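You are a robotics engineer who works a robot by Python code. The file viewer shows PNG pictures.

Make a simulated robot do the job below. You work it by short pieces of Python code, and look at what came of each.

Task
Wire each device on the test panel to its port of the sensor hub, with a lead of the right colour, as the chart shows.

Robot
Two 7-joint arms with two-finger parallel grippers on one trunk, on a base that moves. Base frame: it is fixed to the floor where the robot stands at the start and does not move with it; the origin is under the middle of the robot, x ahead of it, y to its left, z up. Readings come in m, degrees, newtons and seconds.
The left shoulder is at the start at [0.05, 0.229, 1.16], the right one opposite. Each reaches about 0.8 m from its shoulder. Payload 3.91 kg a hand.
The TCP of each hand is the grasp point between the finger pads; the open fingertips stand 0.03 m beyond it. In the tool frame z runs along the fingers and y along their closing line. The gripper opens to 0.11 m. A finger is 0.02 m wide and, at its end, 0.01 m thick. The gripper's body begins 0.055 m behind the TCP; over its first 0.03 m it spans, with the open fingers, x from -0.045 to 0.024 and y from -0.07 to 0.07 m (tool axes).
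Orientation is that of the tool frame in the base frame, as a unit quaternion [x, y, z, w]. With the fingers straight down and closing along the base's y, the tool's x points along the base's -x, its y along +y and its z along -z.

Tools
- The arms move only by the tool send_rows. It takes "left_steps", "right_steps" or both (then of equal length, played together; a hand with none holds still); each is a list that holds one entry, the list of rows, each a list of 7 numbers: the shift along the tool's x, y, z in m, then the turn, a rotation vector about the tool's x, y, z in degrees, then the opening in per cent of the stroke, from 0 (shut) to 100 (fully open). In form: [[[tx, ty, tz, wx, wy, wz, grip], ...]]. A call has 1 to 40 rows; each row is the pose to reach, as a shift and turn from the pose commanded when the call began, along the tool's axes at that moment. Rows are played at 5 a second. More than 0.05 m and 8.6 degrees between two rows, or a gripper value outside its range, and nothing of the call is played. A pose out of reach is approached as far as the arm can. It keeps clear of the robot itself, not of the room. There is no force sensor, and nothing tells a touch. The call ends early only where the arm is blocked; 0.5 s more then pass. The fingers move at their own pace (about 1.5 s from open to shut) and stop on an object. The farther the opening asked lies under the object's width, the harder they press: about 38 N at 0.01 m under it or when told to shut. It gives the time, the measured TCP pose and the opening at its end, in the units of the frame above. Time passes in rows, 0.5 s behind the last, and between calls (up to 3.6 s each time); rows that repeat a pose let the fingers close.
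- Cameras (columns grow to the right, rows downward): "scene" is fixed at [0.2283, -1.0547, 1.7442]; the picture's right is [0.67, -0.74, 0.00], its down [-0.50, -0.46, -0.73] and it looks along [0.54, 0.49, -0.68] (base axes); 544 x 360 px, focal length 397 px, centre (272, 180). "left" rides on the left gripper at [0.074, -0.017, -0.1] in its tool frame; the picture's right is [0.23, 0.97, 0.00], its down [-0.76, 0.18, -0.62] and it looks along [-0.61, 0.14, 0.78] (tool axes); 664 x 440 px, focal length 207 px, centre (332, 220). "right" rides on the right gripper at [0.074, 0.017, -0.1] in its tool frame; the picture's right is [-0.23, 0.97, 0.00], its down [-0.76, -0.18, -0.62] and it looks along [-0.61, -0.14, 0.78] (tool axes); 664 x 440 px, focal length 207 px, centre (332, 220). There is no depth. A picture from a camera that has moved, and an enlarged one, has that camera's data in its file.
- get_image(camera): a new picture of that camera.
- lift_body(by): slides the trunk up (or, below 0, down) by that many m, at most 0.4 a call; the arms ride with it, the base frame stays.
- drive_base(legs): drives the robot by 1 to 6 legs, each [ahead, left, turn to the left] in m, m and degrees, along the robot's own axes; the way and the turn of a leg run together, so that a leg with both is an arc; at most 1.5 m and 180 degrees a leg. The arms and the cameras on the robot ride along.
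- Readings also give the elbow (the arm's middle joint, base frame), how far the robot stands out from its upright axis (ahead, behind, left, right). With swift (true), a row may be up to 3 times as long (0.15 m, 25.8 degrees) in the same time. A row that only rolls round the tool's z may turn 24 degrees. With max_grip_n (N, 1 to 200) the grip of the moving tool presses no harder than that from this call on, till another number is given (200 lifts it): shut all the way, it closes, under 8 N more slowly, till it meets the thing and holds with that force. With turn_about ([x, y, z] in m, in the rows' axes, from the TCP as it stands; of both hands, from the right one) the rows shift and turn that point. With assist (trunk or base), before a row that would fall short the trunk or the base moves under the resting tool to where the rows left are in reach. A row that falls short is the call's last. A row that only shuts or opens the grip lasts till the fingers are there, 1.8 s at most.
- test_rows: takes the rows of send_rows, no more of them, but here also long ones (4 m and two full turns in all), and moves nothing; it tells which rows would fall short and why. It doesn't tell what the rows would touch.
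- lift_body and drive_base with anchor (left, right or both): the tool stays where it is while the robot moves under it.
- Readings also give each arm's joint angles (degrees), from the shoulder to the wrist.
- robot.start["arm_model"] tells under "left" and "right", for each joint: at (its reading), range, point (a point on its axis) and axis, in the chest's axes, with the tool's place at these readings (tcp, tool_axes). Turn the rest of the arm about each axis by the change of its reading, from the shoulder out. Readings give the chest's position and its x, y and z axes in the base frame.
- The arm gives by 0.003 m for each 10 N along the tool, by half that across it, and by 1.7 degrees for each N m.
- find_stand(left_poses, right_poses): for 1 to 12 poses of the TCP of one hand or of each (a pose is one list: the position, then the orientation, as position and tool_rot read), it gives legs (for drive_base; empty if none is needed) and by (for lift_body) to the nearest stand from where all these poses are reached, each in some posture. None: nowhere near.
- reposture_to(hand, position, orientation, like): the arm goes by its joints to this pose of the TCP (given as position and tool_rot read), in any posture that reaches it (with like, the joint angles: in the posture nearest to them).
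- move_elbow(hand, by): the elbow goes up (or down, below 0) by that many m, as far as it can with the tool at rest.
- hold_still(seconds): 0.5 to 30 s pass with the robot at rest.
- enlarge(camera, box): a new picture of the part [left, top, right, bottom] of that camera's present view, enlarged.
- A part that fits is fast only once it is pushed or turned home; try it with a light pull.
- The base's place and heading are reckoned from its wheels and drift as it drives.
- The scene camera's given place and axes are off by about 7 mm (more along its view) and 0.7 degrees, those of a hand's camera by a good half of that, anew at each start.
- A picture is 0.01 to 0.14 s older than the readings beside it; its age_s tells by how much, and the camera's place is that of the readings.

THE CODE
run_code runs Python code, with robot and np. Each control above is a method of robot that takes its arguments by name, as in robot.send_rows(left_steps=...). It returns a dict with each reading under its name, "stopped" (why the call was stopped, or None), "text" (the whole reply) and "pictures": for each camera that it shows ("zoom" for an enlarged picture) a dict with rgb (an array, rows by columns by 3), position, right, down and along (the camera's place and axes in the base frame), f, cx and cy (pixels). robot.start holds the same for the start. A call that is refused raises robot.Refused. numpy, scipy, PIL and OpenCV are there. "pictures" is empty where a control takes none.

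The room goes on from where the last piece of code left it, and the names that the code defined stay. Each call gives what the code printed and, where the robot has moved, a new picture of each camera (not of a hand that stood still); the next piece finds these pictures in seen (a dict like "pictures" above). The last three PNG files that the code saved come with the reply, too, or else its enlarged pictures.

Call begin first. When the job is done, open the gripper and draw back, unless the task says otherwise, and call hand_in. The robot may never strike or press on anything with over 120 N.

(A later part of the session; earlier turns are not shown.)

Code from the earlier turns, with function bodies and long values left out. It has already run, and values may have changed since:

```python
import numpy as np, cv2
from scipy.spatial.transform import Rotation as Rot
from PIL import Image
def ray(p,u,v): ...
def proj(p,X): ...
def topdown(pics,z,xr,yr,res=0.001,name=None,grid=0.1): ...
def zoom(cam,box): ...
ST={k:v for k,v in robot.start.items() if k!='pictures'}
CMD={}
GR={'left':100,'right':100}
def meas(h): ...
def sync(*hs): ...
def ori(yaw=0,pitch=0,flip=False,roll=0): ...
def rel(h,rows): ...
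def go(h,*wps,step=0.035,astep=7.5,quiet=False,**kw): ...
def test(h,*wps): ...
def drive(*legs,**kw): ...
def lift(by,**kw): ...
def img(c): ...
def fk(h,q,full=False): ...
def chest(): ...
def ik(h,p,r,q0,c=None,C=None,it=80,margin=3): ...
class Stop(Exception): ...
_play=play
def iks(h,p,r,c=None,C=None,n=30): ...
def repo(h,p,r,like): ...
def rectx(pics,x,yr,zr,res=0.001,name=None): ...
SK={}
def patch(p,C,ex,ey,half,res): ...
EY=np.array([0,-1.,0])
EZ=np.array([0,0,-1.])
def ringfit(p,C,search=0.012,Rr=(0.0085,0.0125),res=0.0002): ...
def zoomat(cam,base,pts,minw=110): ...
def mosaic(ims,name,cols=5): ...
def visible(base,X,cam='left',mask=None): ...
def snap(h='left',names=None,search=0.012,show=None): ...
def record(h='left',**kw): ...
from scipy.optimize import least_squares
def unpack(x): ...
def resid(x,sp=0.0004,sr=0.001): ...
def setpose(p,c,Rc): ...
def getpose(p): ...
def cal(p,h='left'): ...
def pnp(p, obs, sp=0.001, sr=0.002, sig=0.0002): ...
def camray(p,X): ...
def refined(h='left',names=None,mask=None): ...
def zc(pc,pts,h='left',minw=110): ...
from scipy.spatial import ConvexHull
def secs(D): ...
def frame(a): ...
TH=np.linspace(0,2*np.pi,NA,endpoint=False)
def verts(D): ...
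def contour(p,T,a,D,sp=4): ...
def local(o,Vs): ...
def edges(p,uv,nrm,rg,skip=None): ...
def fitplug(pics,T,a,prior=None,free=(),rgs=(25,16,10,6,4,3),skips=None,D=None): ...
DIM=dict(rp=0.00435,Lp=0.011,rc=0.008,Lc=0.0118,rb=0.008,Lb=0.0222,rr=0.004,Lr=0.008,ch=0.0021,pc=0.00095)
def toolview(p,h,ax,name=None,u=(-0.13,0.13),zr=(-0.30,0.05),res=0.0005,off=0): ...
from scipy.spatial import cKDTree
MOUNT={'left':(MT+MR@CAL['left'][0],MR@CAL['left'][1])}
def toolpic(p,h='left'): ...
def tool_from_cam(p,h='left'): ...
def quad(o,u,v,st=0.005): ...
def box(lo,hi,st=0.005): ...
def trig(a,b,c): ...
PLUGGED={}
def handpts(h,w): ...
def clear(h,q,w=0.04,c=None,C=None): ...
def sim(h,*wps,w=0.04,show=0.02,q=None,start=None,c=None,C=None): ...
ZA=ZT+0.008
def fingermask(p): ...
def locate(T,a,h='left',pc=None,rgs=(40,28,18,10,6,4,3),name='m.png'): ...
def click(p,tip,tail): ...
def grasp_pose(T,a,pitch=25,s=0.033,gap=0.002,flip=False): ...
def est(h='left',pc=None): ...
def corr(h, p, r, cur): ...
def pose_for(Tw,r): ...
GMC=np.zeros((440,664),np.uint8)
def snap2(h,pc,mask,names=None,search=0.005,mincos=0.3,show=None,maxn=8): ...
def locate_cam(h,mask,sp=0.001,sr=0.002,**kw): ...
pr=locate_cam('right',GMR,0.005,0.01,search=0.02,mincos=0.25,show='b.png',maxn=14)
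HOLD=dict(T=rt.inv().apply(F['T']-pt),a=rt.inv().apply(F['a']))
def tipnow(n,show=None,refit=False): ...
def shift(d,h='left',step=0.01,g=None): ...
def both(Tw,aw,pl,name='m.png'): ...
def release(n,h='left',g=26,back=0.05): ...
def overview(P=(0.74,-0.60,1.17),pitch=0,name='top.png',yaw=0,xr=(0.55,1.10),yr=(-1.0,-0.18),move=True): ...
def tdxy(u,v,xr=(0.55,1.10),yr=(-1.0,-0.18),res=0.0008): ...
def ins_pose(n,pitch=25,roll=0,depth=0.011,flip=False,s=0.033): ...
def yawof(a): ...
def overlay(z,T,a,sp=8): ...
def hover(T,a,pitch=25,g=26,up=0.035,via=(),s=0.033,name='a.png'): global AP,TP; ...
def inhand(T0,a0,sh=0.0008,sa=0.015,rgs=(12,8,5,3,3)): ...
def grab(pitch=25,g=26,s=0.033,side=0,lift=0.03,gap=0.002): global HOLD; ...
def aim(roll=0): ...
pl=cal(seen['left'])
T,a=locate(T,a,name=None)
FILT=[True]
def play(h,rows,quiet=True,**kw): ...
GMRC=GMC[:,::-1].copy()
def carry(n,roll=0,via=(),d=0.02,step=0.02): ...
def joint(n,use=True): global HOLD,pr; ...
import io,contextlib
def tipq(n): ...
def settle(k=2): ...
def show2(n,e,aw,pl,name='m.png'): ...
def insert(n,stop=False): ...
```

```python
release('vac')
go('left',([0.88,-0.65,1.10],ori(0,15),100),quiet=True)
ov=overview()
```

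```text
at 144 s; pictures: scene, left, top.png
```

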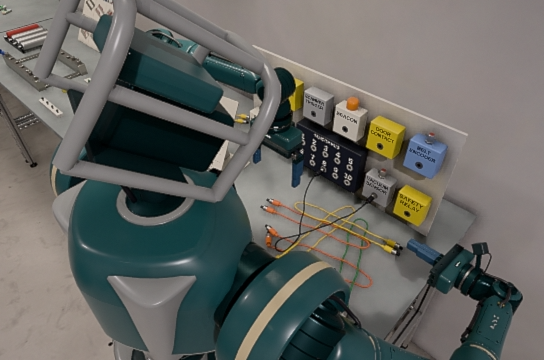

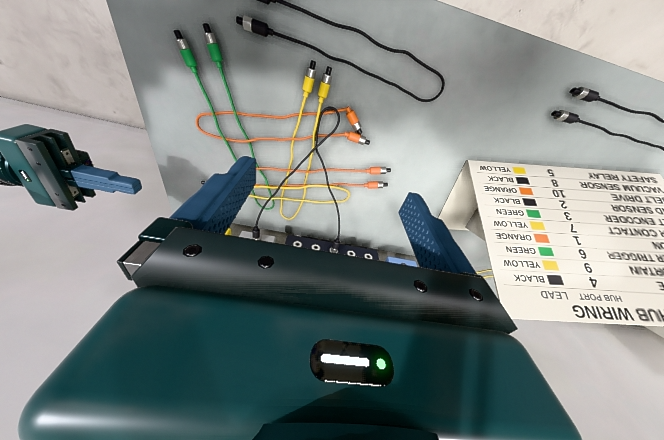

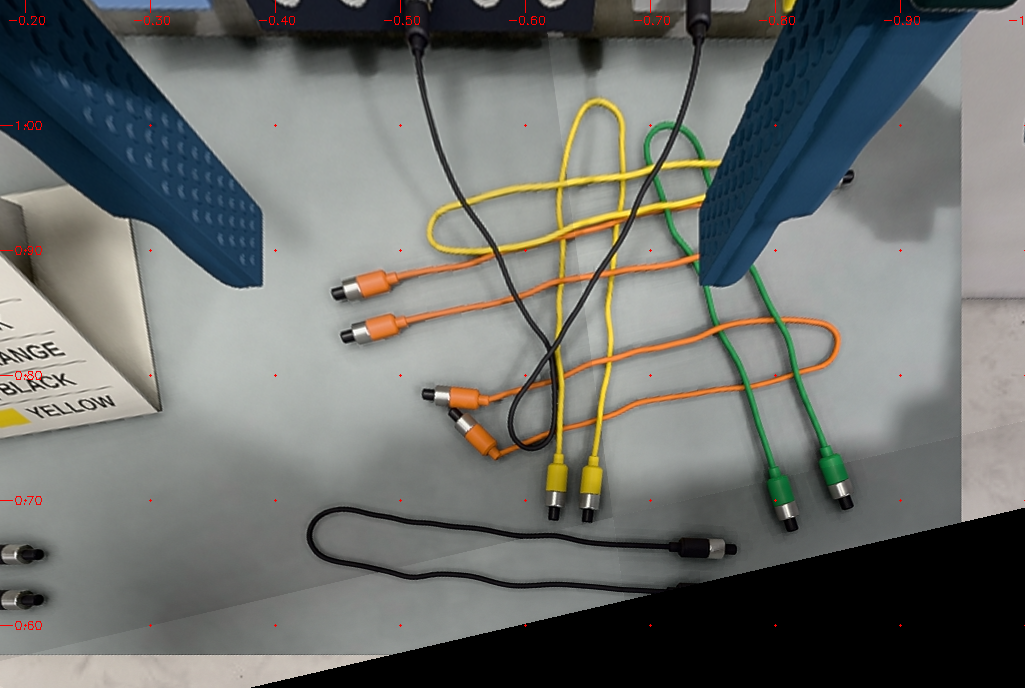

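```python
T,a=click(ov,(552,114),(581,121));T,a=locate(T,a,name='b.png')
hover(T,a,pitch=18,via=[([0.70,-0.35,1.08],ori(-50,10),26)])
print(ST['left_joint angles'],ST['left_elbow'])
```

```text
len 0.0613
plug [ 0.6569 -0.2155  0.857 ] yaw -90.0 dip 0.2 [0.8]
sim err 0.0001 margin 10 q [  84.   89. -127.   85.  118.  -51. -112.] {'fing-table': 2}
plug [ 0.6586 -0.2132  0.857 ] yaw -89.4 dip -0.5 [0.41]
[83.2, 94.6, -118.6, 89.3, 112.5, -58.3, -108.1] [0.4161, -0.1616, 1.2728]
at 148 s; pictures: scene, left, b.png, a.png
```

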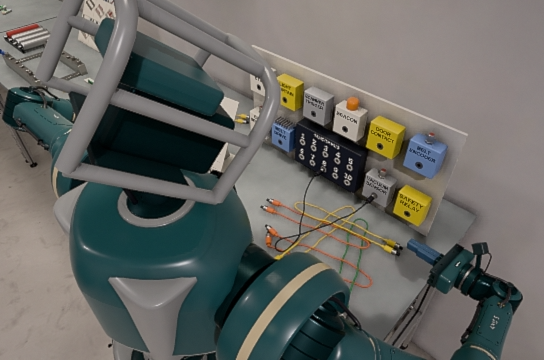

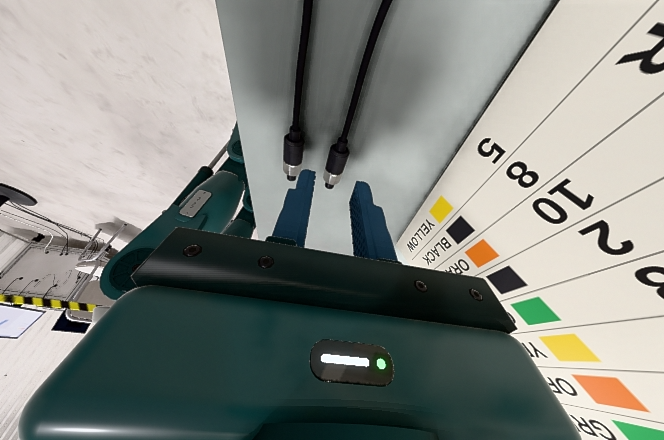

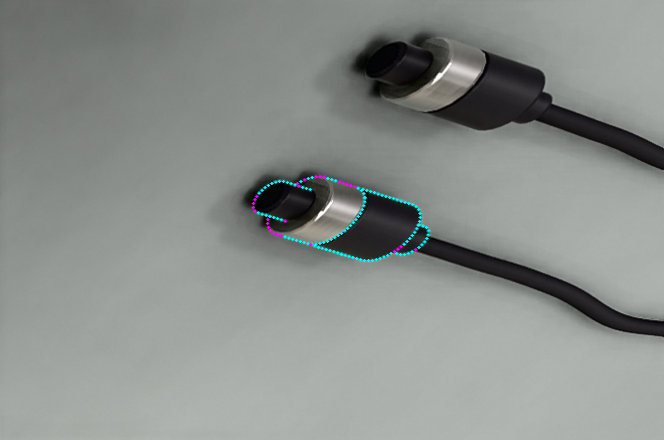

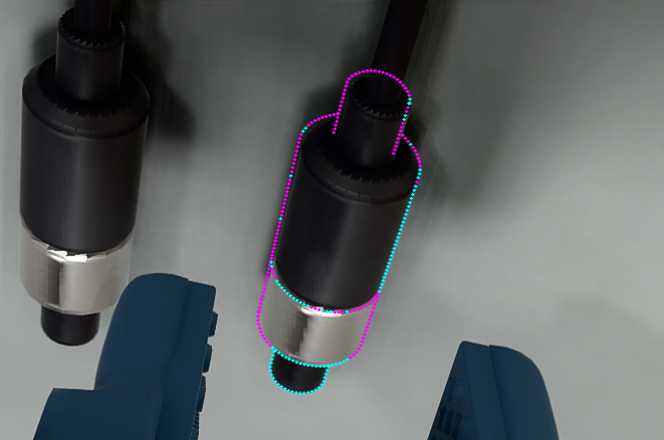

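```python
def cmdpic(p,h='left'):
    pc,rc=CMD[h];m,Rm=MOUNT[h];return setpose(p,pc+rc.apply(m),rc.as_matrix()@Rm)
def locate2(T,a,name='a.png',rgs=(24,14,8,5,3,3),sz=0.002,sa=0.02):
    pc=cmdpic(img('left'));T=np.array(T,float);a=np.array(a,float)
    z=zc(pc,[T+0.012*a,T-0.065*a]);sk=[fingermask(z)];best=None
    for dz in (0,-0.002,0.002):
        c=pc['position'];T0=c+(T-c)*(ZA+dz-c[2])/(T[2]-c[2])
        F=fitplug([z],T0,a,prior=lambda T,a:[(T[2]-ZA-dz)/1e-4,a[2]/0.005],rgs=rgs[:3],skips=sk)
        F=fitplug([z],F['T'],F['a'],prior=lambda T,a:[(T[2]-ZA)/sz,a[2]/sa],rgs=rgs[2:],skips=sk)
        if best is None or F['q'][0]>best['q'][0]: best=F
    F=best;Image.fromarray(F['vis'][0]).save(name)
    print('plug',F['T'],'yaw %.1f'%yawof(F['a']),'dip %.1f'%np.degrees(np.arcsin(F['a'][2])),'zG-ZA %.1f'%((F['T'][2]-0.03*F['a'][2]-ZA)*1000),F['q']);return F['T'],F['a']
def hover(T,a,pitch=25,g=26,up=0.035,via=(),s=0.033,name='a.png',high=0.05):
    global TP,AP
    gp,gr=grasp_pose(T,a,pitch,s)
    w=list(via)+[(gp+[0,0,up+high],gr,g),(gp+[0,0,up],gr,g)]
    q,e,ws=sim('left',*w,(gp,gr),w=g*0.0011)
    bad={k:v for k,v in ws.items() if v<0.004 and k!='fing-table'}
    if e>0.002 or bad: print('not going',bad);raise Stop()
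    go('left',*w,quiet=True);settle()
    TP,AP=locate2(T,a,name=name)
def grab(pitch=25,g=26,s=0.033,side=0,lift=0.03,gap=0.002,dz=None):
    global HOLD
    ah=AP*[1,1,0];ah/=np.linalg.norm(ah)
    gp,gr=grasp_pose(TP,ah,pitch,s,gap)
    if dz is None: dz=np.clip(0.75*(TP[2]-0.03*AP[2]-ZA),-0.002,0.003)
    gp=gp+gr.apply([0,side-0.0006,0])+[0,0,dz]
    FILT[0]=False
    try:
        go('left',(gp+[0,0,0.01],gr,g,0.015),(gp,gr,g,0.005),quiet=True)
        print('meas-cmd mm',((meas('left')[0]-gp)*1000).round(1))
        go('left',(None,None,0),quiet=True);print('width',ST['left_width'])
        if not 0.0125<ST['left_width']<0.0165: raise Stop()
        Tq=TP.copy();Tq[2]=ZA+dz
        T0=gr.inv().apply(Tq-gp);a0=gr.inv().apply(ah)
        if lift: shift([0,0,lift],step=0.012)
    finally: FILT[0]=True
    F=inhand(T0,a0);HOLD=dict(T=F['T'],a=F['a']);Image.fromarray(F['vis'][0]).save('b.png')
TP,AP=locate2(TP,AP)
print(CMD['left'][0],meas('left')[0],est()[0])
```

```text
plug [ 0.6586 -0.2192  0.8534] yaw -90.4 dip 2.3 zG-ZA -4.8 [0.66]
[ 0.6568 -0.1737  0.9177] [ 0.6566 -0.1728  0.917 ] [ 0.6569 -0.1729  0.9169]
at 148 s; pictures: a.png
```

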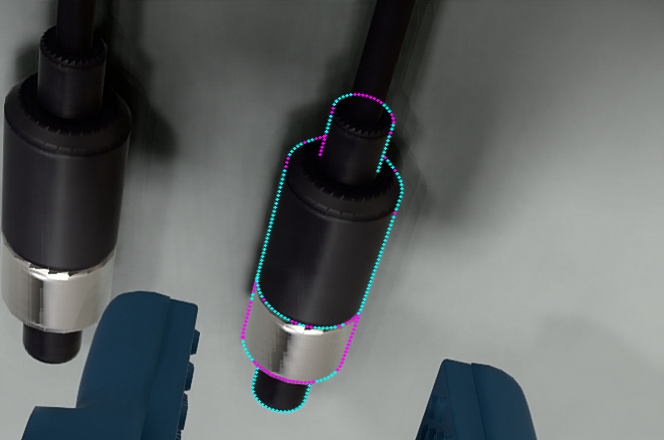

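```python
ZT=0.8475;ZA=0.8555
def blend(T,a):
    c=CMD['left'][0]+CMD['left'][1].apply(MOUNT['left'][0]);G=T-0.03*a;d=G[2]-ZA
    dz=np.clip(0.4*d,-0.0008,0.001) if d<0.004 else d
    G=c+(G-c)*(ZA+dz-c[2])/(G[2]-c[2]);ah=a*[1,1,0];ah/=np.linalg.norm(ah)
    return G+0.03*ah,ah,dz
def grab(pitch=25,g=26,s=0.033,side=0,lift=0.03,gap=0.002):
    global HOLD
    Tq,ah,dz=blend(TP,AP)
    gp,gr=grasp_pose(Tq,ah,pitch,s,gap);gp=gp+gr.apply([0,side-0.0006,0])+[0,0,dz]
    FILT[0]=False
    try:
        go('left',(gp+[0,0,0.01],gr,g,0.015),(gp,gr,g,0.005),quiet=True)
        print('dz %.1f'%(dz*1000),'meas-cmd mm',((meas('left')[0]-gp)*1000).round(1))
        go('left',(None,None,0),quiet=True);print('width',ST['left_width'])
        if not 0.0125<ST['left_width']<0.0165: raise Stop()
        T0=gr.inv().apply(Tq-gp);a0=gr.inv().apply(ah)
        if lift: shift([0,0,lift],step=0.012)
    finally: FILT[0]=True
    F=inhand(T0,a0);HOLD=dict(T=F['T'],a=F['a']);Image.fromarray(F['vis'][0]).save('b.png')
grab(pitch=18,s=0.035,side=0.001)
```

```text
dz -0.8 meas-cmd mm [-0.7  1.1  1.6]
width 0.0144
inhand [-33.12   0.65  38.23] shift along/up mm -0.11 -0.18 pitch 17.8 [0.38]
at 151 s; pictures: scene, left, b.png
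```

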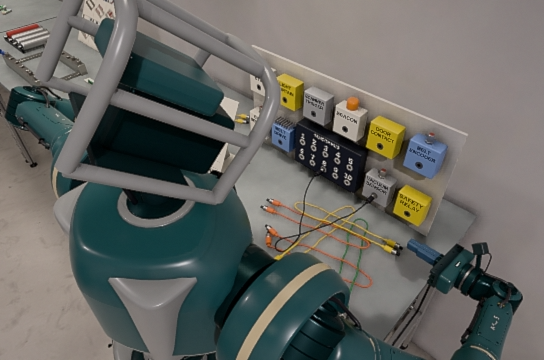

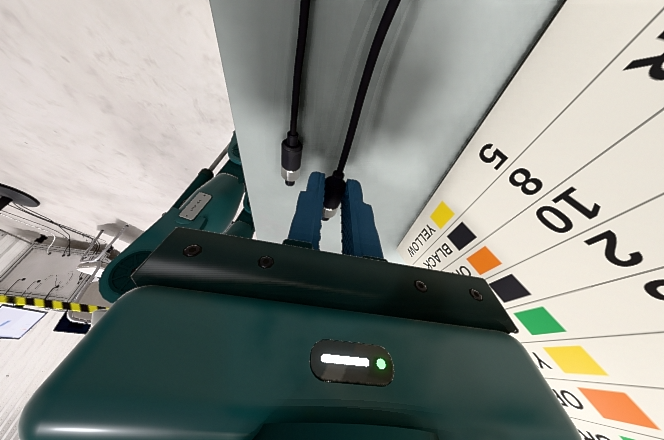

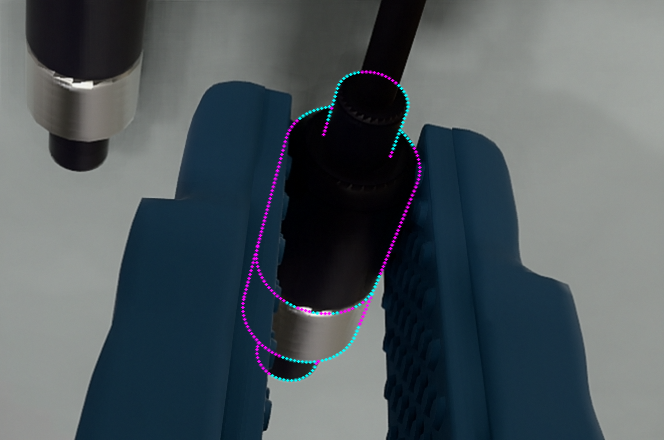

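```python
carry('6',via=[([0.68,-0.38,0.95],ori(-75,18)),([0.76,-0.44,0.97],ori(-30,18)),([0.88,-0.44,0.97],aim())],d=0.03)
joint('6')
```

```text
sim err 0.0001 margin 18 q [  79.   33. -101.   62.   79.  -56.   35.] {'body-panel': 7, 'fing-panel': 13}
left pnp ['7', '9', '5', '10', 'end'] [ 1.5 -0.1  0.1] [ 0.06 -0.03 -0.09] 0.88
left only [-29.65   1.83  -2.  ] [ 0.2 -0.1]
right pnp ['safety', '5', '4', '3'] [-0.3 -0.6 -0.4] [-0.08 -0.02 -0.04] 0.06
joint [-30.87   1.73  -1.49] [ 0.3 -1. ] [0.33, 0.42]
at 164 s; pictures: scene, left, m.png
```

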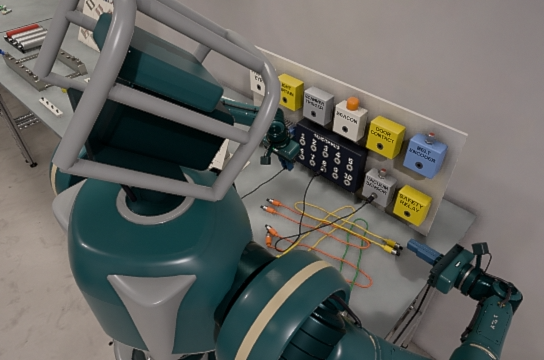

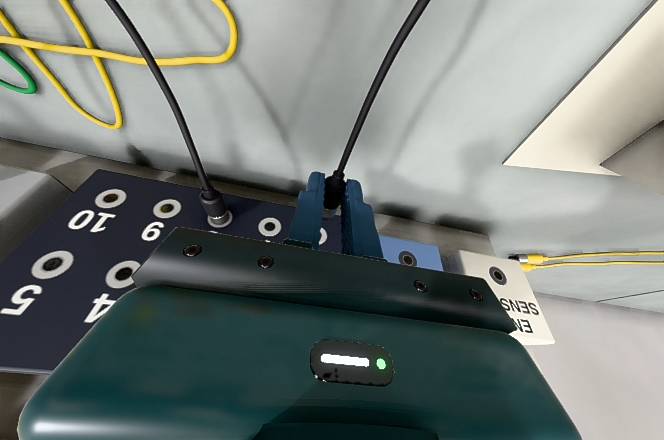

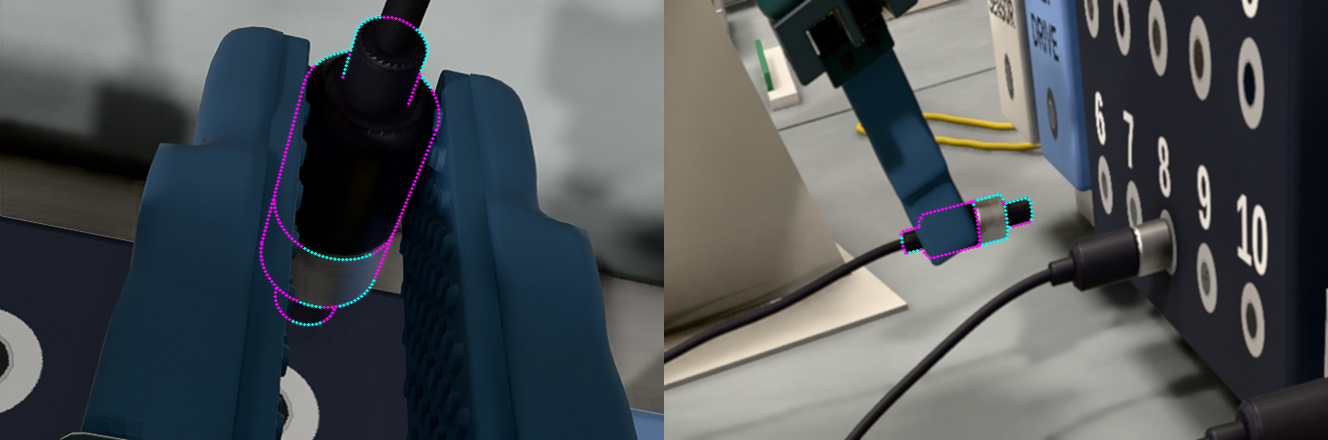

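```python
r=aim(52)
v1=pose_for(SK['6']+[-0.03,0.03,0.015],r);v2=pose_for(SK['end']+[-0.022,-0.05,0.005],r);v3=pose_for(SK['end']+[-0.018,0,0],r)
sim('left',v1,v2,v3,(v3[0]+[0.029,0,0],r),w=0.028,show=0.03)
print(test('left',v1,v2,v3,(v3[0]+[0.04,0,0],r)))
go('left',v1,v2,step=0.02,astep=6)
print(clear('left',ST['left_joint angles']) and {k:round(v*1000) for k,v in clear('left',ST['left_joint angles']).items() if v<0.06})
```

```text
sim err 0.0000 margin 20 q [  80.   27. -126.   49.   50.  -66.   42.] {'body-panel': 7, 'fing-panel': 12, 'cam-chart': 16, 'body-plug8': 27}
every row is in reach
left at [ 0.9718 -0.3094  0.9549] err mm [-0.0127  0.8746  1.6312] ang 0.52 w 0.0144 q [82.6, 30.0, -122.4, 65.9, 45.3, -78.2, 49.2] t 168.8
{'fing-panel': 45, 'body-chart': 54, 'body-panel': 40}
at 169 s; pictures: scene, left
```

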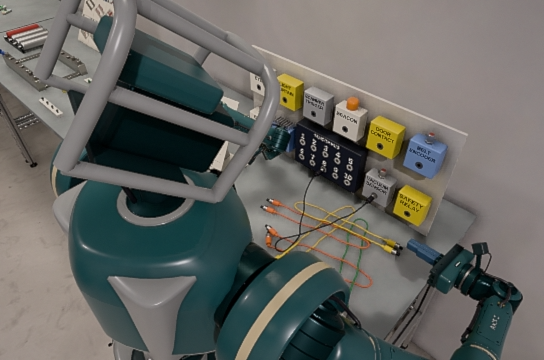

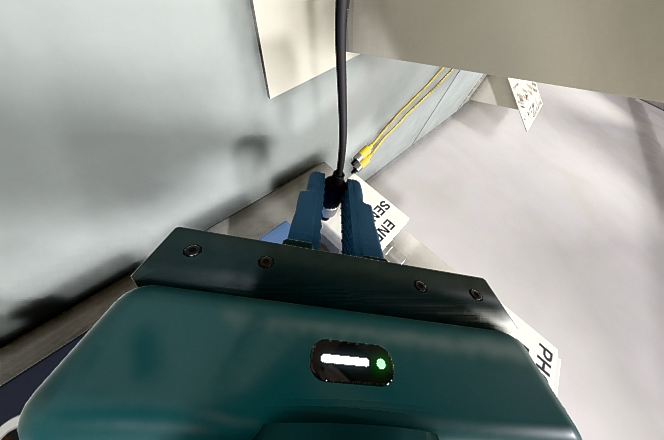

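```python
go('left',v3,step=0.012,astep=6);settle()
def avgpic():
    p=img('left');pc=cal(p);p1,r1=tool_from_cam(pc);p2,r2=meas('left');p3,r3=CMD['left']
    pt=0.3*p1+0.3*p2+0.4*p3;rt=r1*Rot.from_rotvec(0.4*(r1.inv()*r2).as_rotvec()+0.1*(r1.inv()*r3).as_rotvec());m,Rm=MOUNT['left']
    return setpose(p,pt+rt.apply(m),rt.as_matrix()@Rm)
pl=avgpic();z=zc(pl,[SK['end']]);pt,rt=tool_from_cam(pl);Tw=pt+rt.apply(HOLD['T']);aw=rt.apply(HOLD['a']);print(Tw-SK['end'])
im=overlay(z,Tw,aw)
for u,v in proj(z,SK['end']+0.0101*(np.outer(np.cos(TH),EY)+np.outer(np.sin(TH),EZ))): cv2.circle(im,(int(u),int(v)),1,(255,0,0),-1)
Image.fromarray(im).save('a.png')
```

```text
left at [ 0.9754 -0.2601  0.9484] err mm [-0.4127  0.1746  0.1312] ang 0.25 w 0.0144 q [81.7, 33.6, -123.4, 62.2, 44.2, -71.7, 46.3] t 170.9
[-0.0183  0.0005 -0.    ]
at 171 s; pictures: scene, left, a.png
```

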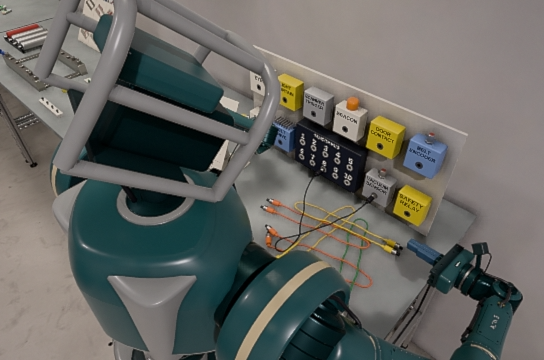

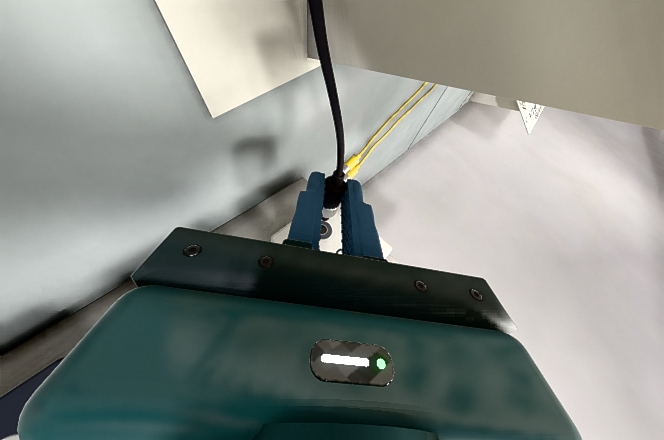

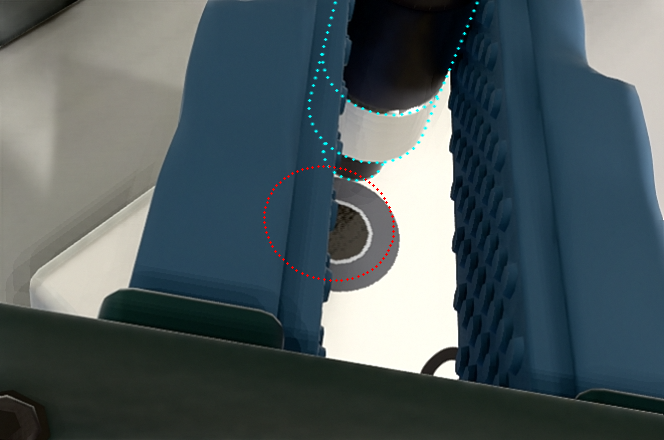

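```python
def occl(z):
    zt=toolpic(z);m=np.zeros(z['rgb'].shape[:2],np.uint8);w=0.0146
    for s in(-1,1):
        c=np.array([[x,0.0006+s*y,zz] for x in(-.011,.011) for y in(w/2-0.0006,w/2+0.016) for zz in(-0.04,0.031)]);uv=proj(zt,c)
        cv2.fillConvexPoly(m,uv[ConvexHull(uv).vertices].astype(np.int32),1)
    F=np.array(frame(HOLD['a']))
    for V in verts(DIM):
        uv=proj(zt,HOLD['T']+V@F);cv2.fillConvexPoly(m,uv[ConvexHull(uv).vertices].astype(np.int32),1)
    return cv2.dilate(m,np.ones((7,7),np.uint8))
def arcfit(z,C,R=0.01009,freeR=False,start=(0,0)):
    m=occl(z);f=cv2.GaussianBlur(z['rgb'].astype(np.float32),(0,0),0.8);th=np.linspace(0,2*np.pi,180,endpoint=False);U=np.outer(np.cos(th),EY)+np.outer(np.sin(th),EZ)
    C=np.array(C)+start[0]*EY+start[1]*EZ
    for rg in(0.003,0.0015,0.0008,0.0005):
        rs=R+np.arange(-rg-0.0002,rg+0.0002,0.00005);uv=proj(z,(C+U[:,None]*rs[None,:,None]).reshape(-1,3)).reshape(180,-1,2).astype(np.float32)-0.5
        pr=cv2.remap(f,uv[...,0],uv[...,1],cv2.INTER_LINEAR);mk=cv2.remap(m,uv[...,0],uv[...,1],cv2.INTER_NEAREST,borderValue=1)
        g=np.linalg.norm(pr[:,6:]-pr[:,:-6],axis=2);g[(mk[:,6:]>0)|(mk[:,:-6]>0)]=0;rm=rs[3:-3];j=g.argmax(1)
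        near=np.abs(rm[None]-rm[j][:,None])<0.0003;w=np.clip(g-0.5*g.max(1,keepdims=True),0,None)*near;re=(w*rm).sum(1)/(w.sum(1)+1e-9)
        ok=(g.max(1)>0.4*np.percentile(g.max(1),90))&(mk[:,len(rs)//2]==0)
        if rg<0.001: ok&=mk.max(1)==0
        if ok.sum()<25: return None
        A=np.c_[np.cos(th),np.sin(th),np.ones(180)*(freeR and rg<0.001)][ok]
        s=least_squares(lambda x:np.r_[(A@x-(re[ok]-R))/5e-5,x[2]/0.01],np.zeros(3),loss='cauchy',x_scale=1e-3)
        C=C+s.x[0]*EY+s.x[1]*EZ;R=R+s.x[2]
    return C,R,int(ok.sum()),float(np.sqrt(np.median(s.fun**2))*0.05)
for k in range(2):
    z=zc(pl,[SK['end']]);print(arcfit(z,SK['end']));C,R_,_,_=arcfit(z,SK['end'],freeR=True);print((C-SK['end'])*1000,R_,'depth error along x mm',(0.01009/R_-1)*(SK['end'][0]-pl['position'][0])*1000)
print(tool_from_cam(cal(img('left')))[0],meas('left')[0],CMD['left'][0])
```

```text
(array([ 1.0362, -0.2409,  0.9352]), np.float64(0.01009), 70, 0.01975197566077678)
[ 0.     -0.6781  2.0082] 0.010034148247045838 depth error along x mm 0.9245498951179676
(array([ 1.0362, -0.2409,  0.9352]), np.float64(0.01009), 70, 0.018964173550198398)
[ 0.     -0.6784  2.0084] 0.01003447637176575 depth error along x mm 0.9190881812168441
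[ 0.9758 -0.2589  0.9483] [ 0.9752 -0.2602  0.9484] [ 0.9757 -0.2602  0.9483]
at 171 s; pictures: 423_zoom.png, 424_zoom.png
```

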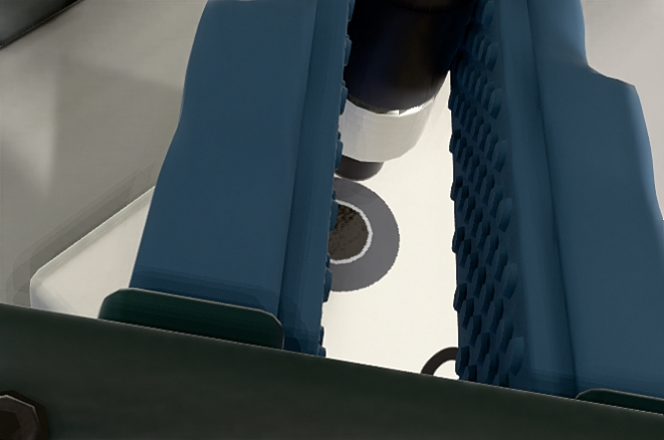

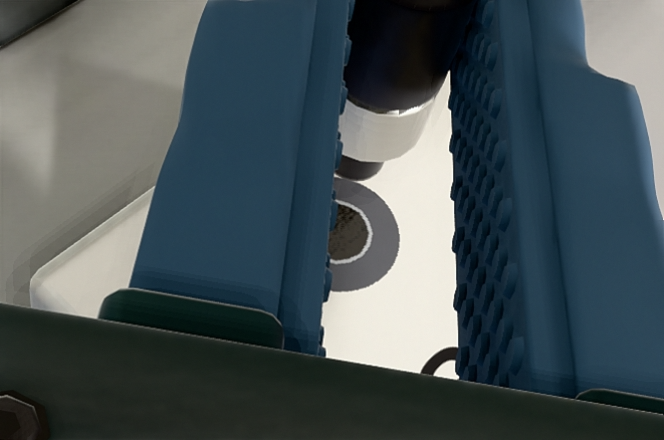

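```python
tipq_pnp=tipq;ARC=dict(off=np.array([0,-0.0007,0.002]))
def tipq_arc(n):
    pl=avgpic();z=zc(pl,[SK[n]]);o=arcfit(z,SK[n]+ARC['off'],R=0.01015 if n.isdigit() else 0.01009)
    if o is None: print('no arc');raise Stop()
    C=o[0];ARC['off']=C-SK[n];pt,rt=tool_from_cam(pl);Tw=pt+rt.apply(HOLD['T']);aw=rt.apply(HOLD['a']);c=pl['position'];sh=SK[n]-C
    d=C-c;t=(d[1:]@(Tw-c)[1:])/(d[1:]@d[1:]);alt=Tw-(c+t*d)
    e=Tw-C
    if e[0]>0.0008 and ARC.get('axis',True) and abs(alt[0]-e[0])<0.003: sh=SK[n]-(c+t*d);e=alt
    pl=setpose(pl,c+sh,getpose(pl)[1])
    print('  tip',(e*1000).round(2),'plane',((Tw-C)*1000).round(2),np.degrees(aw[1:]).round(1),'lag',((pt+sh-CMD['left'][0])*1000).round(1),o[2],round(o[3],3))
    return e,aw,pl,pt+sh-CMD['left'][0]
tipq=tipq_arc
insert('end')
```

```text
tip [-18.26   1.18  -2.  ] plane [-18.26   1.18  -2.  ] [ 0.  -0.1] lag [-0.1  1.1 -1.9] 70 0.02
  tip [-4.63 -0.63  0.31] plane [-4.63 -0.63  0.31] [ 0.  -0.1] lag [-0.7  0.5 -1.6] 53 0.021
  tip [-4.64 -0.48  0.36] plane [-4.64 -0.48  0.36] [ 0.  -0.1] lag [-0.7 -0.  -1.2] 52 0.022
  tip [-3.52  0.46  0.1 ] plane [-3.52  0.46  0.1 ] [-0.  -0.1] lag [ 0.4  0.5 -1.1] 52 0.025
  tip [ 2.93 -0.02 -0.03] plane [ 3.14  0.11 -0.1 ] [ 0.3 -0.3] lag [-1.5  0.3 -1. ] 49 0.022
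no arc
Traceback (most recent call last):
  File "code58", line 14, in <module>
    insert('end')
    ~~~~~~^^^^^^^
  File "code49", line 30, in insert
    e,aw,pl,lag=tipq(n)
                ~~~~^^^
  File "code58", line 5, in tipq_arc
    if o is None: print('no arc');raise Stop()
                                  ^^^^^^^^^^^^
Stop
at 179 s; pictures: scene, left, 439_zoom.png, 445_zoom.png, 449_zoom.png
```

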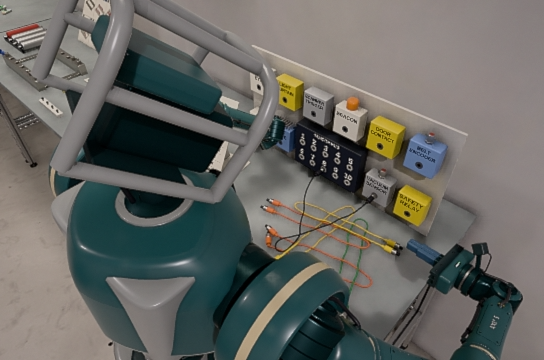

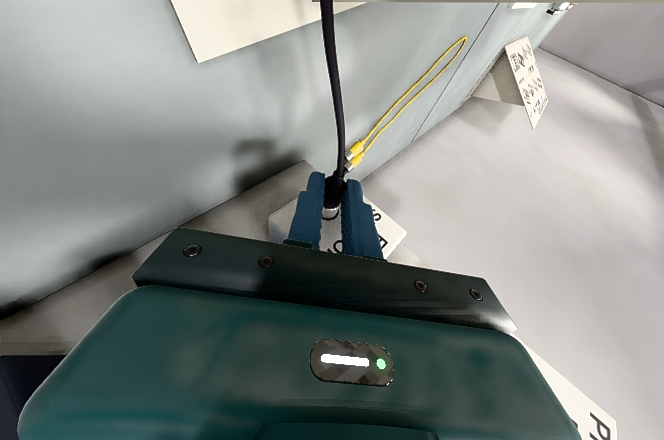

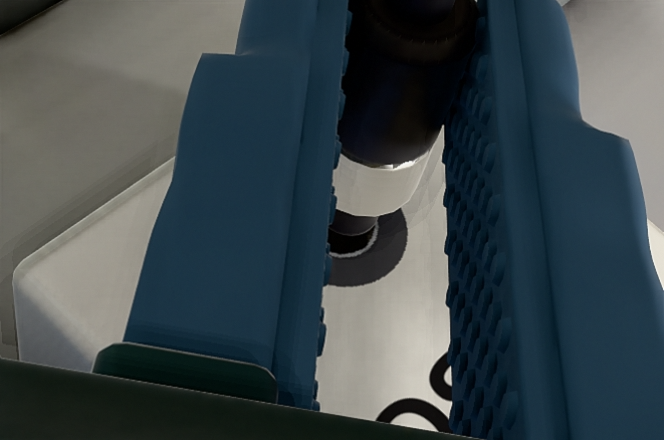

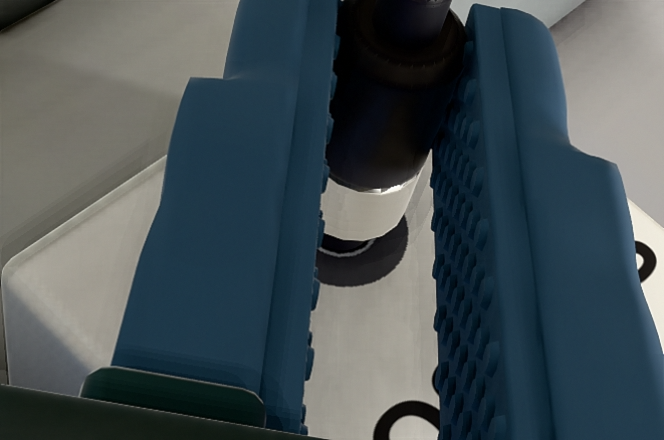

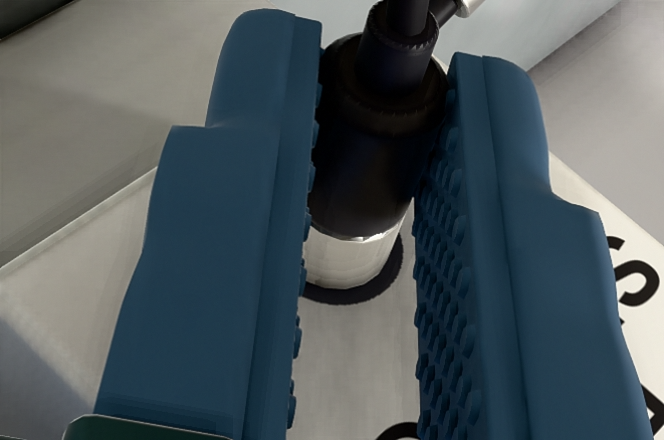

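```python
def occl(z):
    zt=toolpic(z);m=np.zeros(z['rgb'].shape[:2],np.uint8);w=0.0146
    for s in(-1,1):
        c=np.array([[x,0.0006+s*y,zz] for x in(-.011,.011) for y in(w/2-0.0006,w/2+0.016) for zz in(-0.04,0.031)]);uv=proj(zt,c)
        cv2.fillConvexPoly(m,uv[ConvexHull(uv).vertices].astype(np.int32),1)
    F=np.array(frame(HOLD['a']));pt,rt=tool_from_cam(z);dep=(pt+rt.apply(HOLD['T']))[0]-1.0365
    for k,V in enumerate(verts(DIM)):
        if k==0 and dep>0.002: continue
        uv=proj(zt,HOLD['T']+V@F);cv2.fillConvexPoly(m,uv[ConvexHull(uv).vertices].astype(np.int32),1)
    return cv2.dilate(m,np.ones((5,5),np.uint8))
FILT[0]=False
e,aw,pl,lag=tipq('end')
shift([lag[0]-0.0022,0,0],step=0.003);settle(1)
e,aw,pl,lag=tipq('end');show2('end',e,aw,pl)
shift([0.0025,0,0]);FILT[0]=True
```

```text
tip [11.05  0.03  0.06] plane [13.95  1.93 -0.96] [ 0.5 -0.2] lag [-6.9  0.2 -1. ] 33 0.015
  tip [10.81 -0.03 -0.06] plane [10.4  -0.29  0.08] [-0.1  0.4] lag [ 1.6  0.5 -1.5] 35 0.019
at 181 s; pictures: scene, m.png
```

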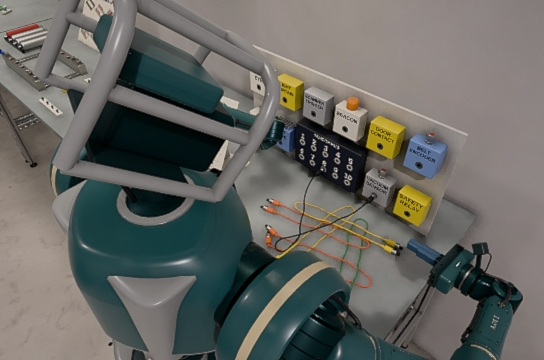

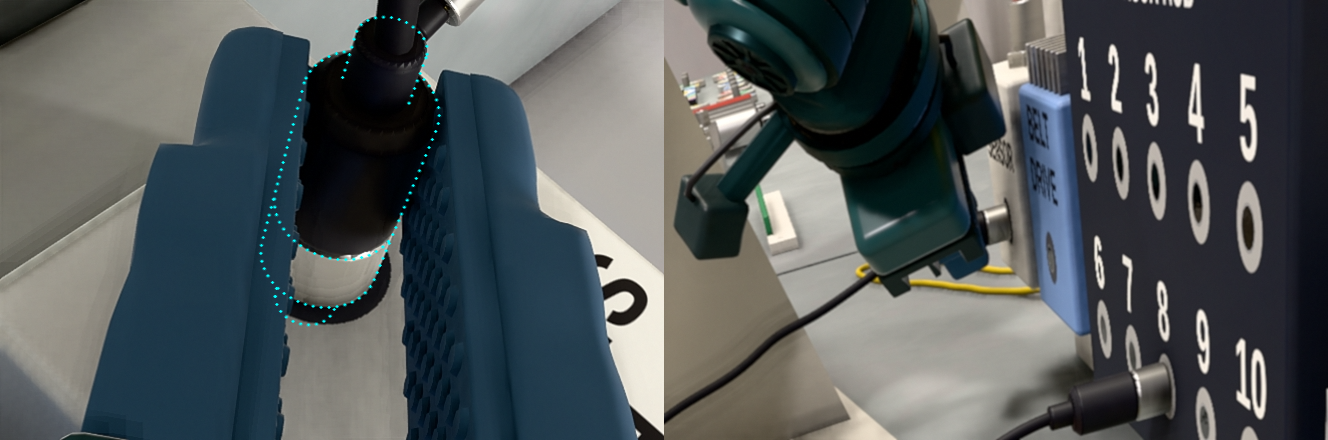

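```python
tipq=tipq_pnp
p,r=CMD['left'];d=np.array([0,-np.sin(np.radians(52)),np.cos(np.radians(52))])
w=[(p+0.04*d+[-0.003,0,0],r),(p+0.1*d+[-0.02,-0.03,0],r),([0.88,-0.52,1.10],ori(0,15))]
sim('left',*w,w=0.028,show=0.03)
go('left',(None,None,26),quiet=True);go('left',w[0],step=0.012,quiet=True);PLUGGED['end']=True
go('left',w[1],w[2]+(100,),step=0.025,quiet=True)
ov=overview(P=(0.73,-0.52,1.17),yr=(-0.98,0.0))
```

```text
sim err 0.0000 margin 26 q [ 93.  43. -94. 103.  79. -80.  61.] {'body-panel': 9, 'fing-panel': 13}
at 188 s; pictures: scene, left, top.png
```

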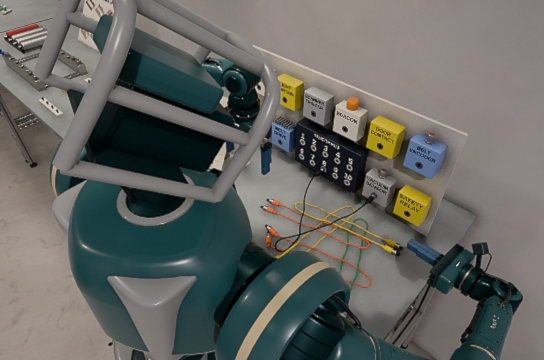

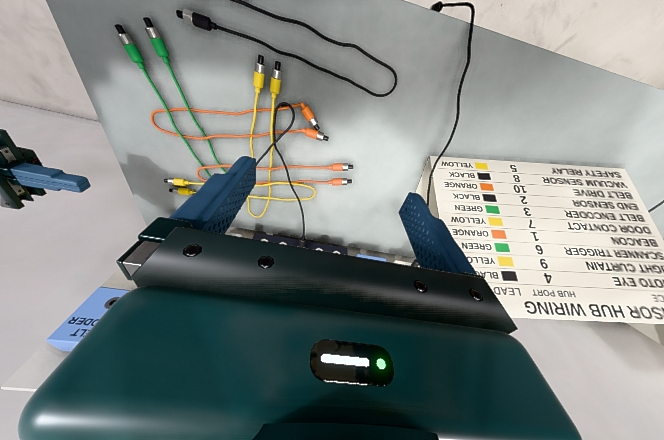

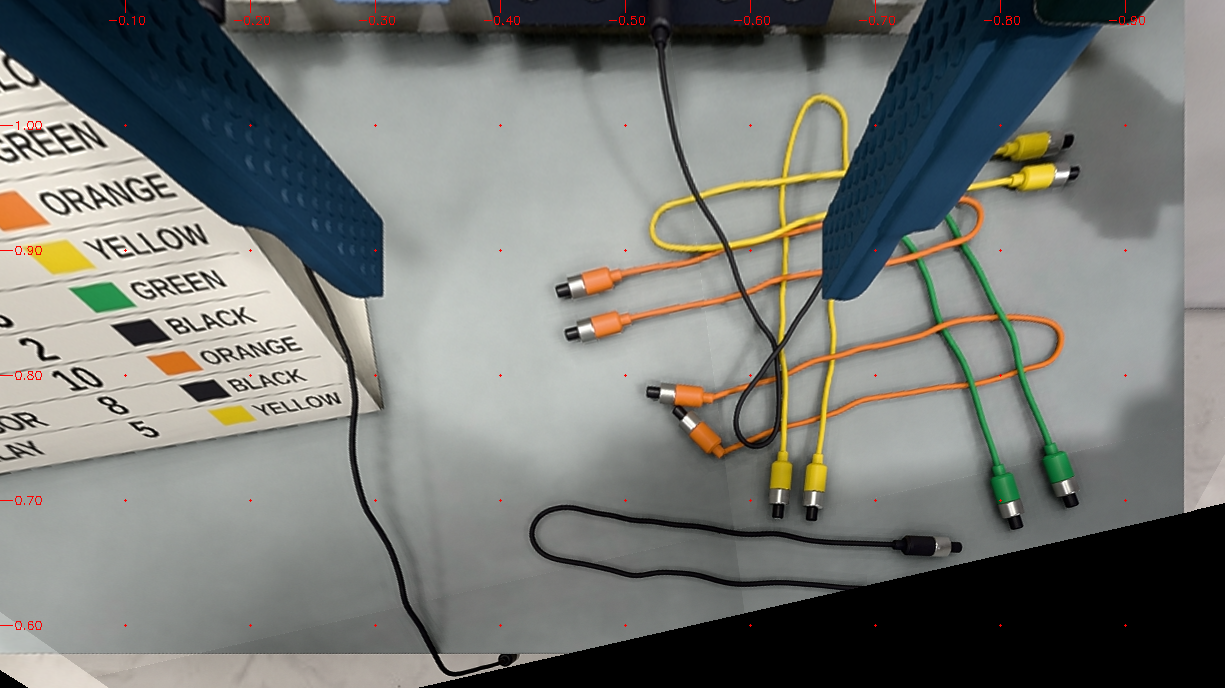

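```python
pr=cal(img('right'),'right');zr=zc(pr,[[0.55,-0.38,0.8],[0.85,-0.3,0.93]],'right',minw=160);Image.fromarray(zr['rgb']).save('b.png')
go('left',([0.70,-0.46,1.02],ori(80,10),26))
pv=cal(img('left'))
```

```text
left at [ 0.6996 -0.4612  1.0182] err mm [-0.4 -1.2 -1.8] ang 0.33 w 0.0285 q [86.2, 58.8, -104.1, 132.8, 72.4, -87.7, 156.0] t 190.7
at 191 s; pictures: scene, left, b.png
```

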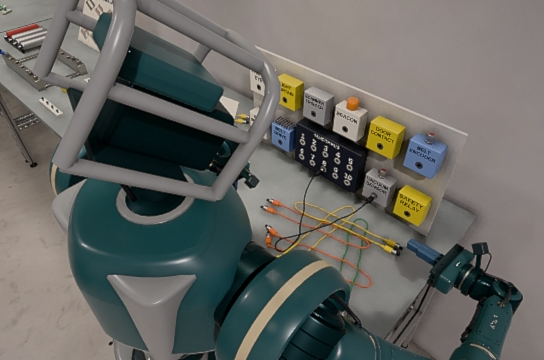

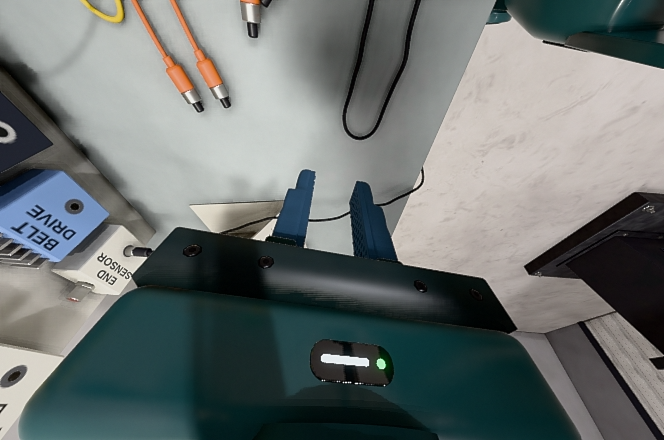

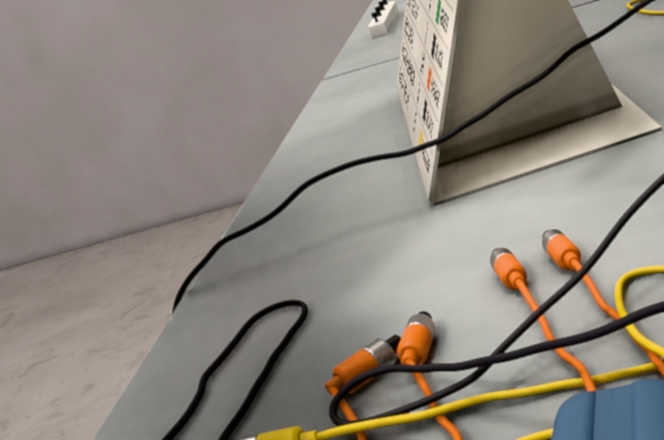

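```python
def match(pA,uv,pB,poly):
    o,d=ray(pA,*uv);P=o+d*np.arange(0.05,0.9,0.0005)[:,None];q=proj(pB,P);poly=np.array(poly,float)
    S=np.concatenate([a+np.linspace(0,1,60)[:,None]*(b-a) for a,b in zip(poly[:-1],poly[1:])]);dd=cKDTree(S).query(q)[0];dd[P[:,2]<0.8]=1e9;return P[dd.argmin()],dd.min()
poly=[(175,305),(190,275),(222,242),(265,222),(300,188),(340,168),(400,153),(440,140)]
o_=topdown([ov],ZT+0.004,(0.55,1.10),(-0.98,0.0),0.0008)
pts=[]
for u,v in[(436,650),(406,600),(393,555),(368,510),(353,450)]:
    X=np.r_[tdxy(u,v,yr=(-0.98,0.0)),ZT+0.004];P,dd=match(ov,proj(ov,X),zr,poly);pts.append(P);print(P,dd,proj(pv,P))
G=pts[1];dirv=pts[2]-pts[0];yw=yawof(dirv);print(yw)
r=ori(yw,-5);gp=G-r.apply([0,0,0.02])
sim('left',(gp+[0,0,0.06],r),(gp,r),(gp+[-0.05,0,0.05],r),(gp+[-0.05,0,0.22],r),(gp+[0.08,-0.04,0.22],r),w=0.04)
print(test('left',(gp+[0,0,0.06],r),(gp,r),(gp+[-0.05,0,0.05],r),(gp+[-0.05,0,0.22],r),(gp+[0.08,-0.04,0.22],r)))
```

```text
[ 0.58   -0.3488  0.8514] 0.1858770067502144 [410.5883 191.1356]
[ 0.6216 -0.3355  0.8727] 0.28404005525333426 [383.481  204.7623]
[ 0.6557 -0.3275  0.8763] 0.260826814848563 [360.6312 208.4145]
[ 0.6883 -0.316   0.889 ] 0.3227095928939915 [338.868  217.8368]
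[ 0.7314 -0.307   0.8921] 0.16543406182724998 [311.1457 221.1167]
15.668400770454715
sim err 0.0122 margin 1 q [ 97.  80. -94. 127.  97. -94.  62.] {'fing-table': 14}
left hand would fall short: row 8 (row 8: joint 4 at its end (1 is at the shoulder); short by 0.085 m and 0.0 degrees; another posture of the arm reaches the last pose; with assist the robot looks for a place from which the rows are in reach)
at 191 s; pictures: scene
```

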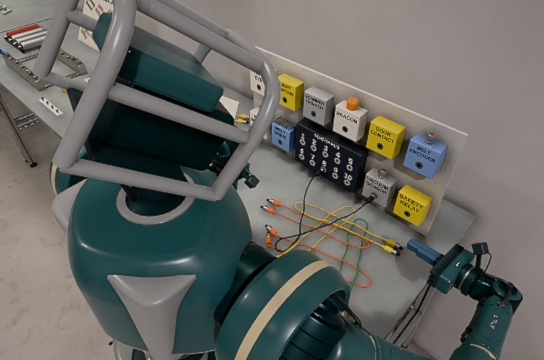

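```python
T,a=click(pv,(200,110),(165,58));T,a=locate(T,a,name=None)
T2_,a2_=click(pv,(227,106),(199,54));print(T2_,yawof(a2_))
gp,gr=grasp_pose(T,a,22)
sim('left',(gp+[0,0,0.085],gr),(gp,gr),w=0.028)
print(test('left',(gp+[0,0,0.085],gr),(gp,gr)))
```

```text
len 0.0505
plug [ 0.863  -0.4476  0.8552] yaw 106.1 dip 0.6 [0.87]
len 0.0485
[ 0.8297 -0.4562  0.8555] 104.66471598810972
sim err 0.0001 margin 11 q [  73.   22. -106.   68.   74.  -84.  158.] {'fing-table': 2}
every row is in reach
at 191 s; pictures: scene, 480_zoom.png
```

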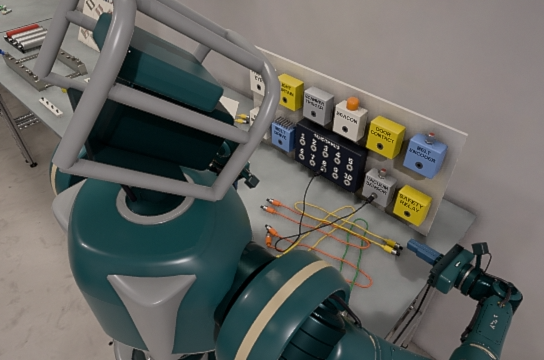

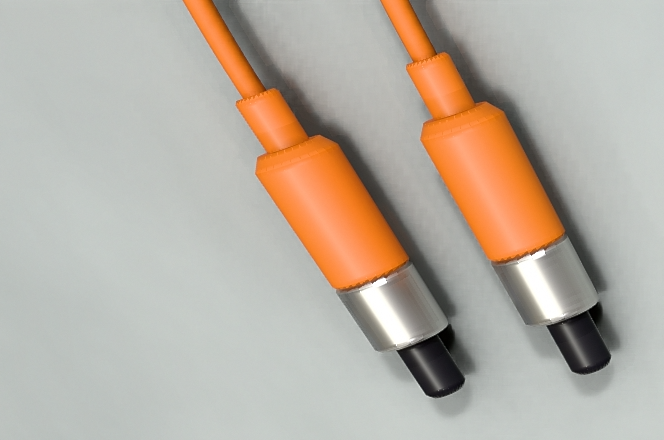

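```python
hover(T,a,pitch=22,g=24)
grab(pitch=22,g=24,side=-0.0012)
```

```text
sim err 0.0001 margin 11 q [  73.   22. -106.   68.   74.  -84.  158.] {'fing-table': 2}
plug [ 0.8631 -0.448   0.8569] yaw 106.1 dip 0.2 zG-ZA 1.3 [0.85]
dz 0.5 meas-cmd mm [-0.8  1.   0.4]
width 0.0149
inhand [-28.24   0.63  39.36] shift along/up mm -2.51 -0.08 pitch 22.1 [0.62]
at 196 s; pictures: scene, left, a.png, b.png
```

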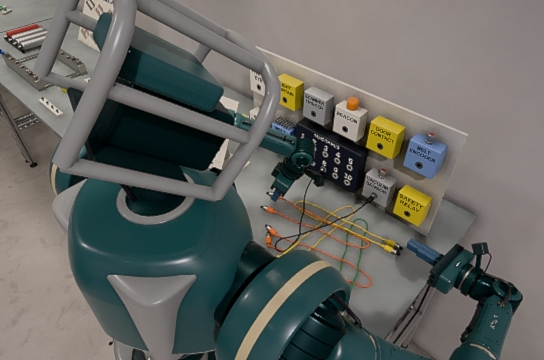

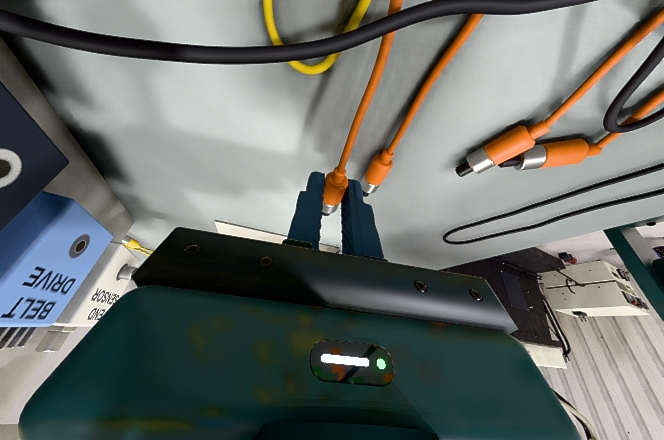

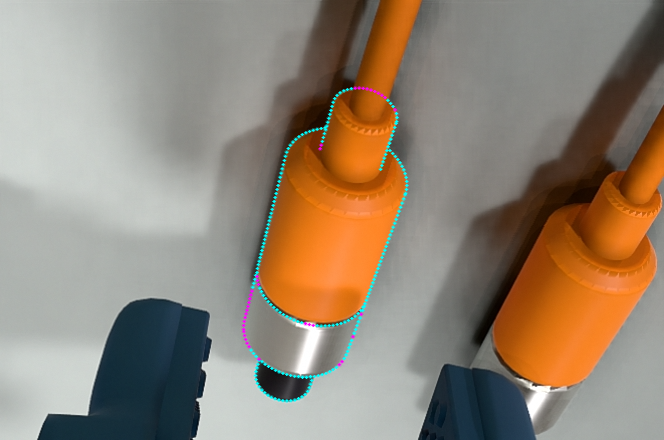

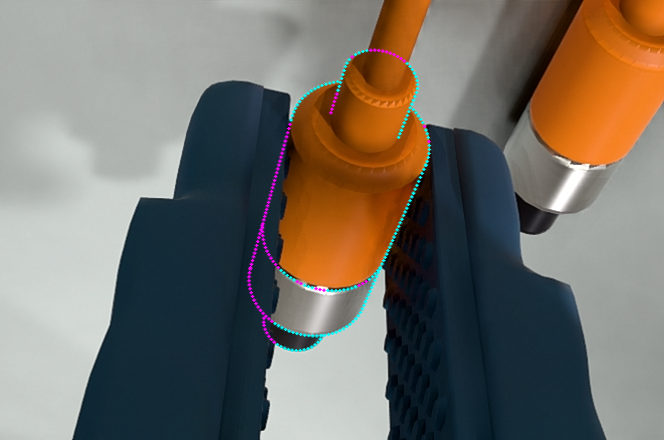

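```python
carry('drive',roll=12,via=[([0.87,-0.43,0.945],ori(70,22)),([0.92,-0.40,0.96],ori(20,22))])
joint('drive')
```

```text
sim err 0.0001 margin 19 q [  87.   37. -116.   64.   75.  -50.   36.] {'fing-panel': 9, 'body-panel': 18}
left pnp ['6', '7', '3'] [ 0.8  0.6 -0.5] [ 0.15  0.02 -0.02] 1.17
left only [-19.67   2.39  -1.24] [0.5 0.1]
right pnp ['safety', '5', '4', '3'] [-1.2  0.6  0.9] [-0.05 -0.03 -0.05] 0.14
joint [-20.29   2.2   -0.71] [ 0.8 -0. ] [0.31, 0.41]
at 203 s; pictures: scene, left, m.png
```

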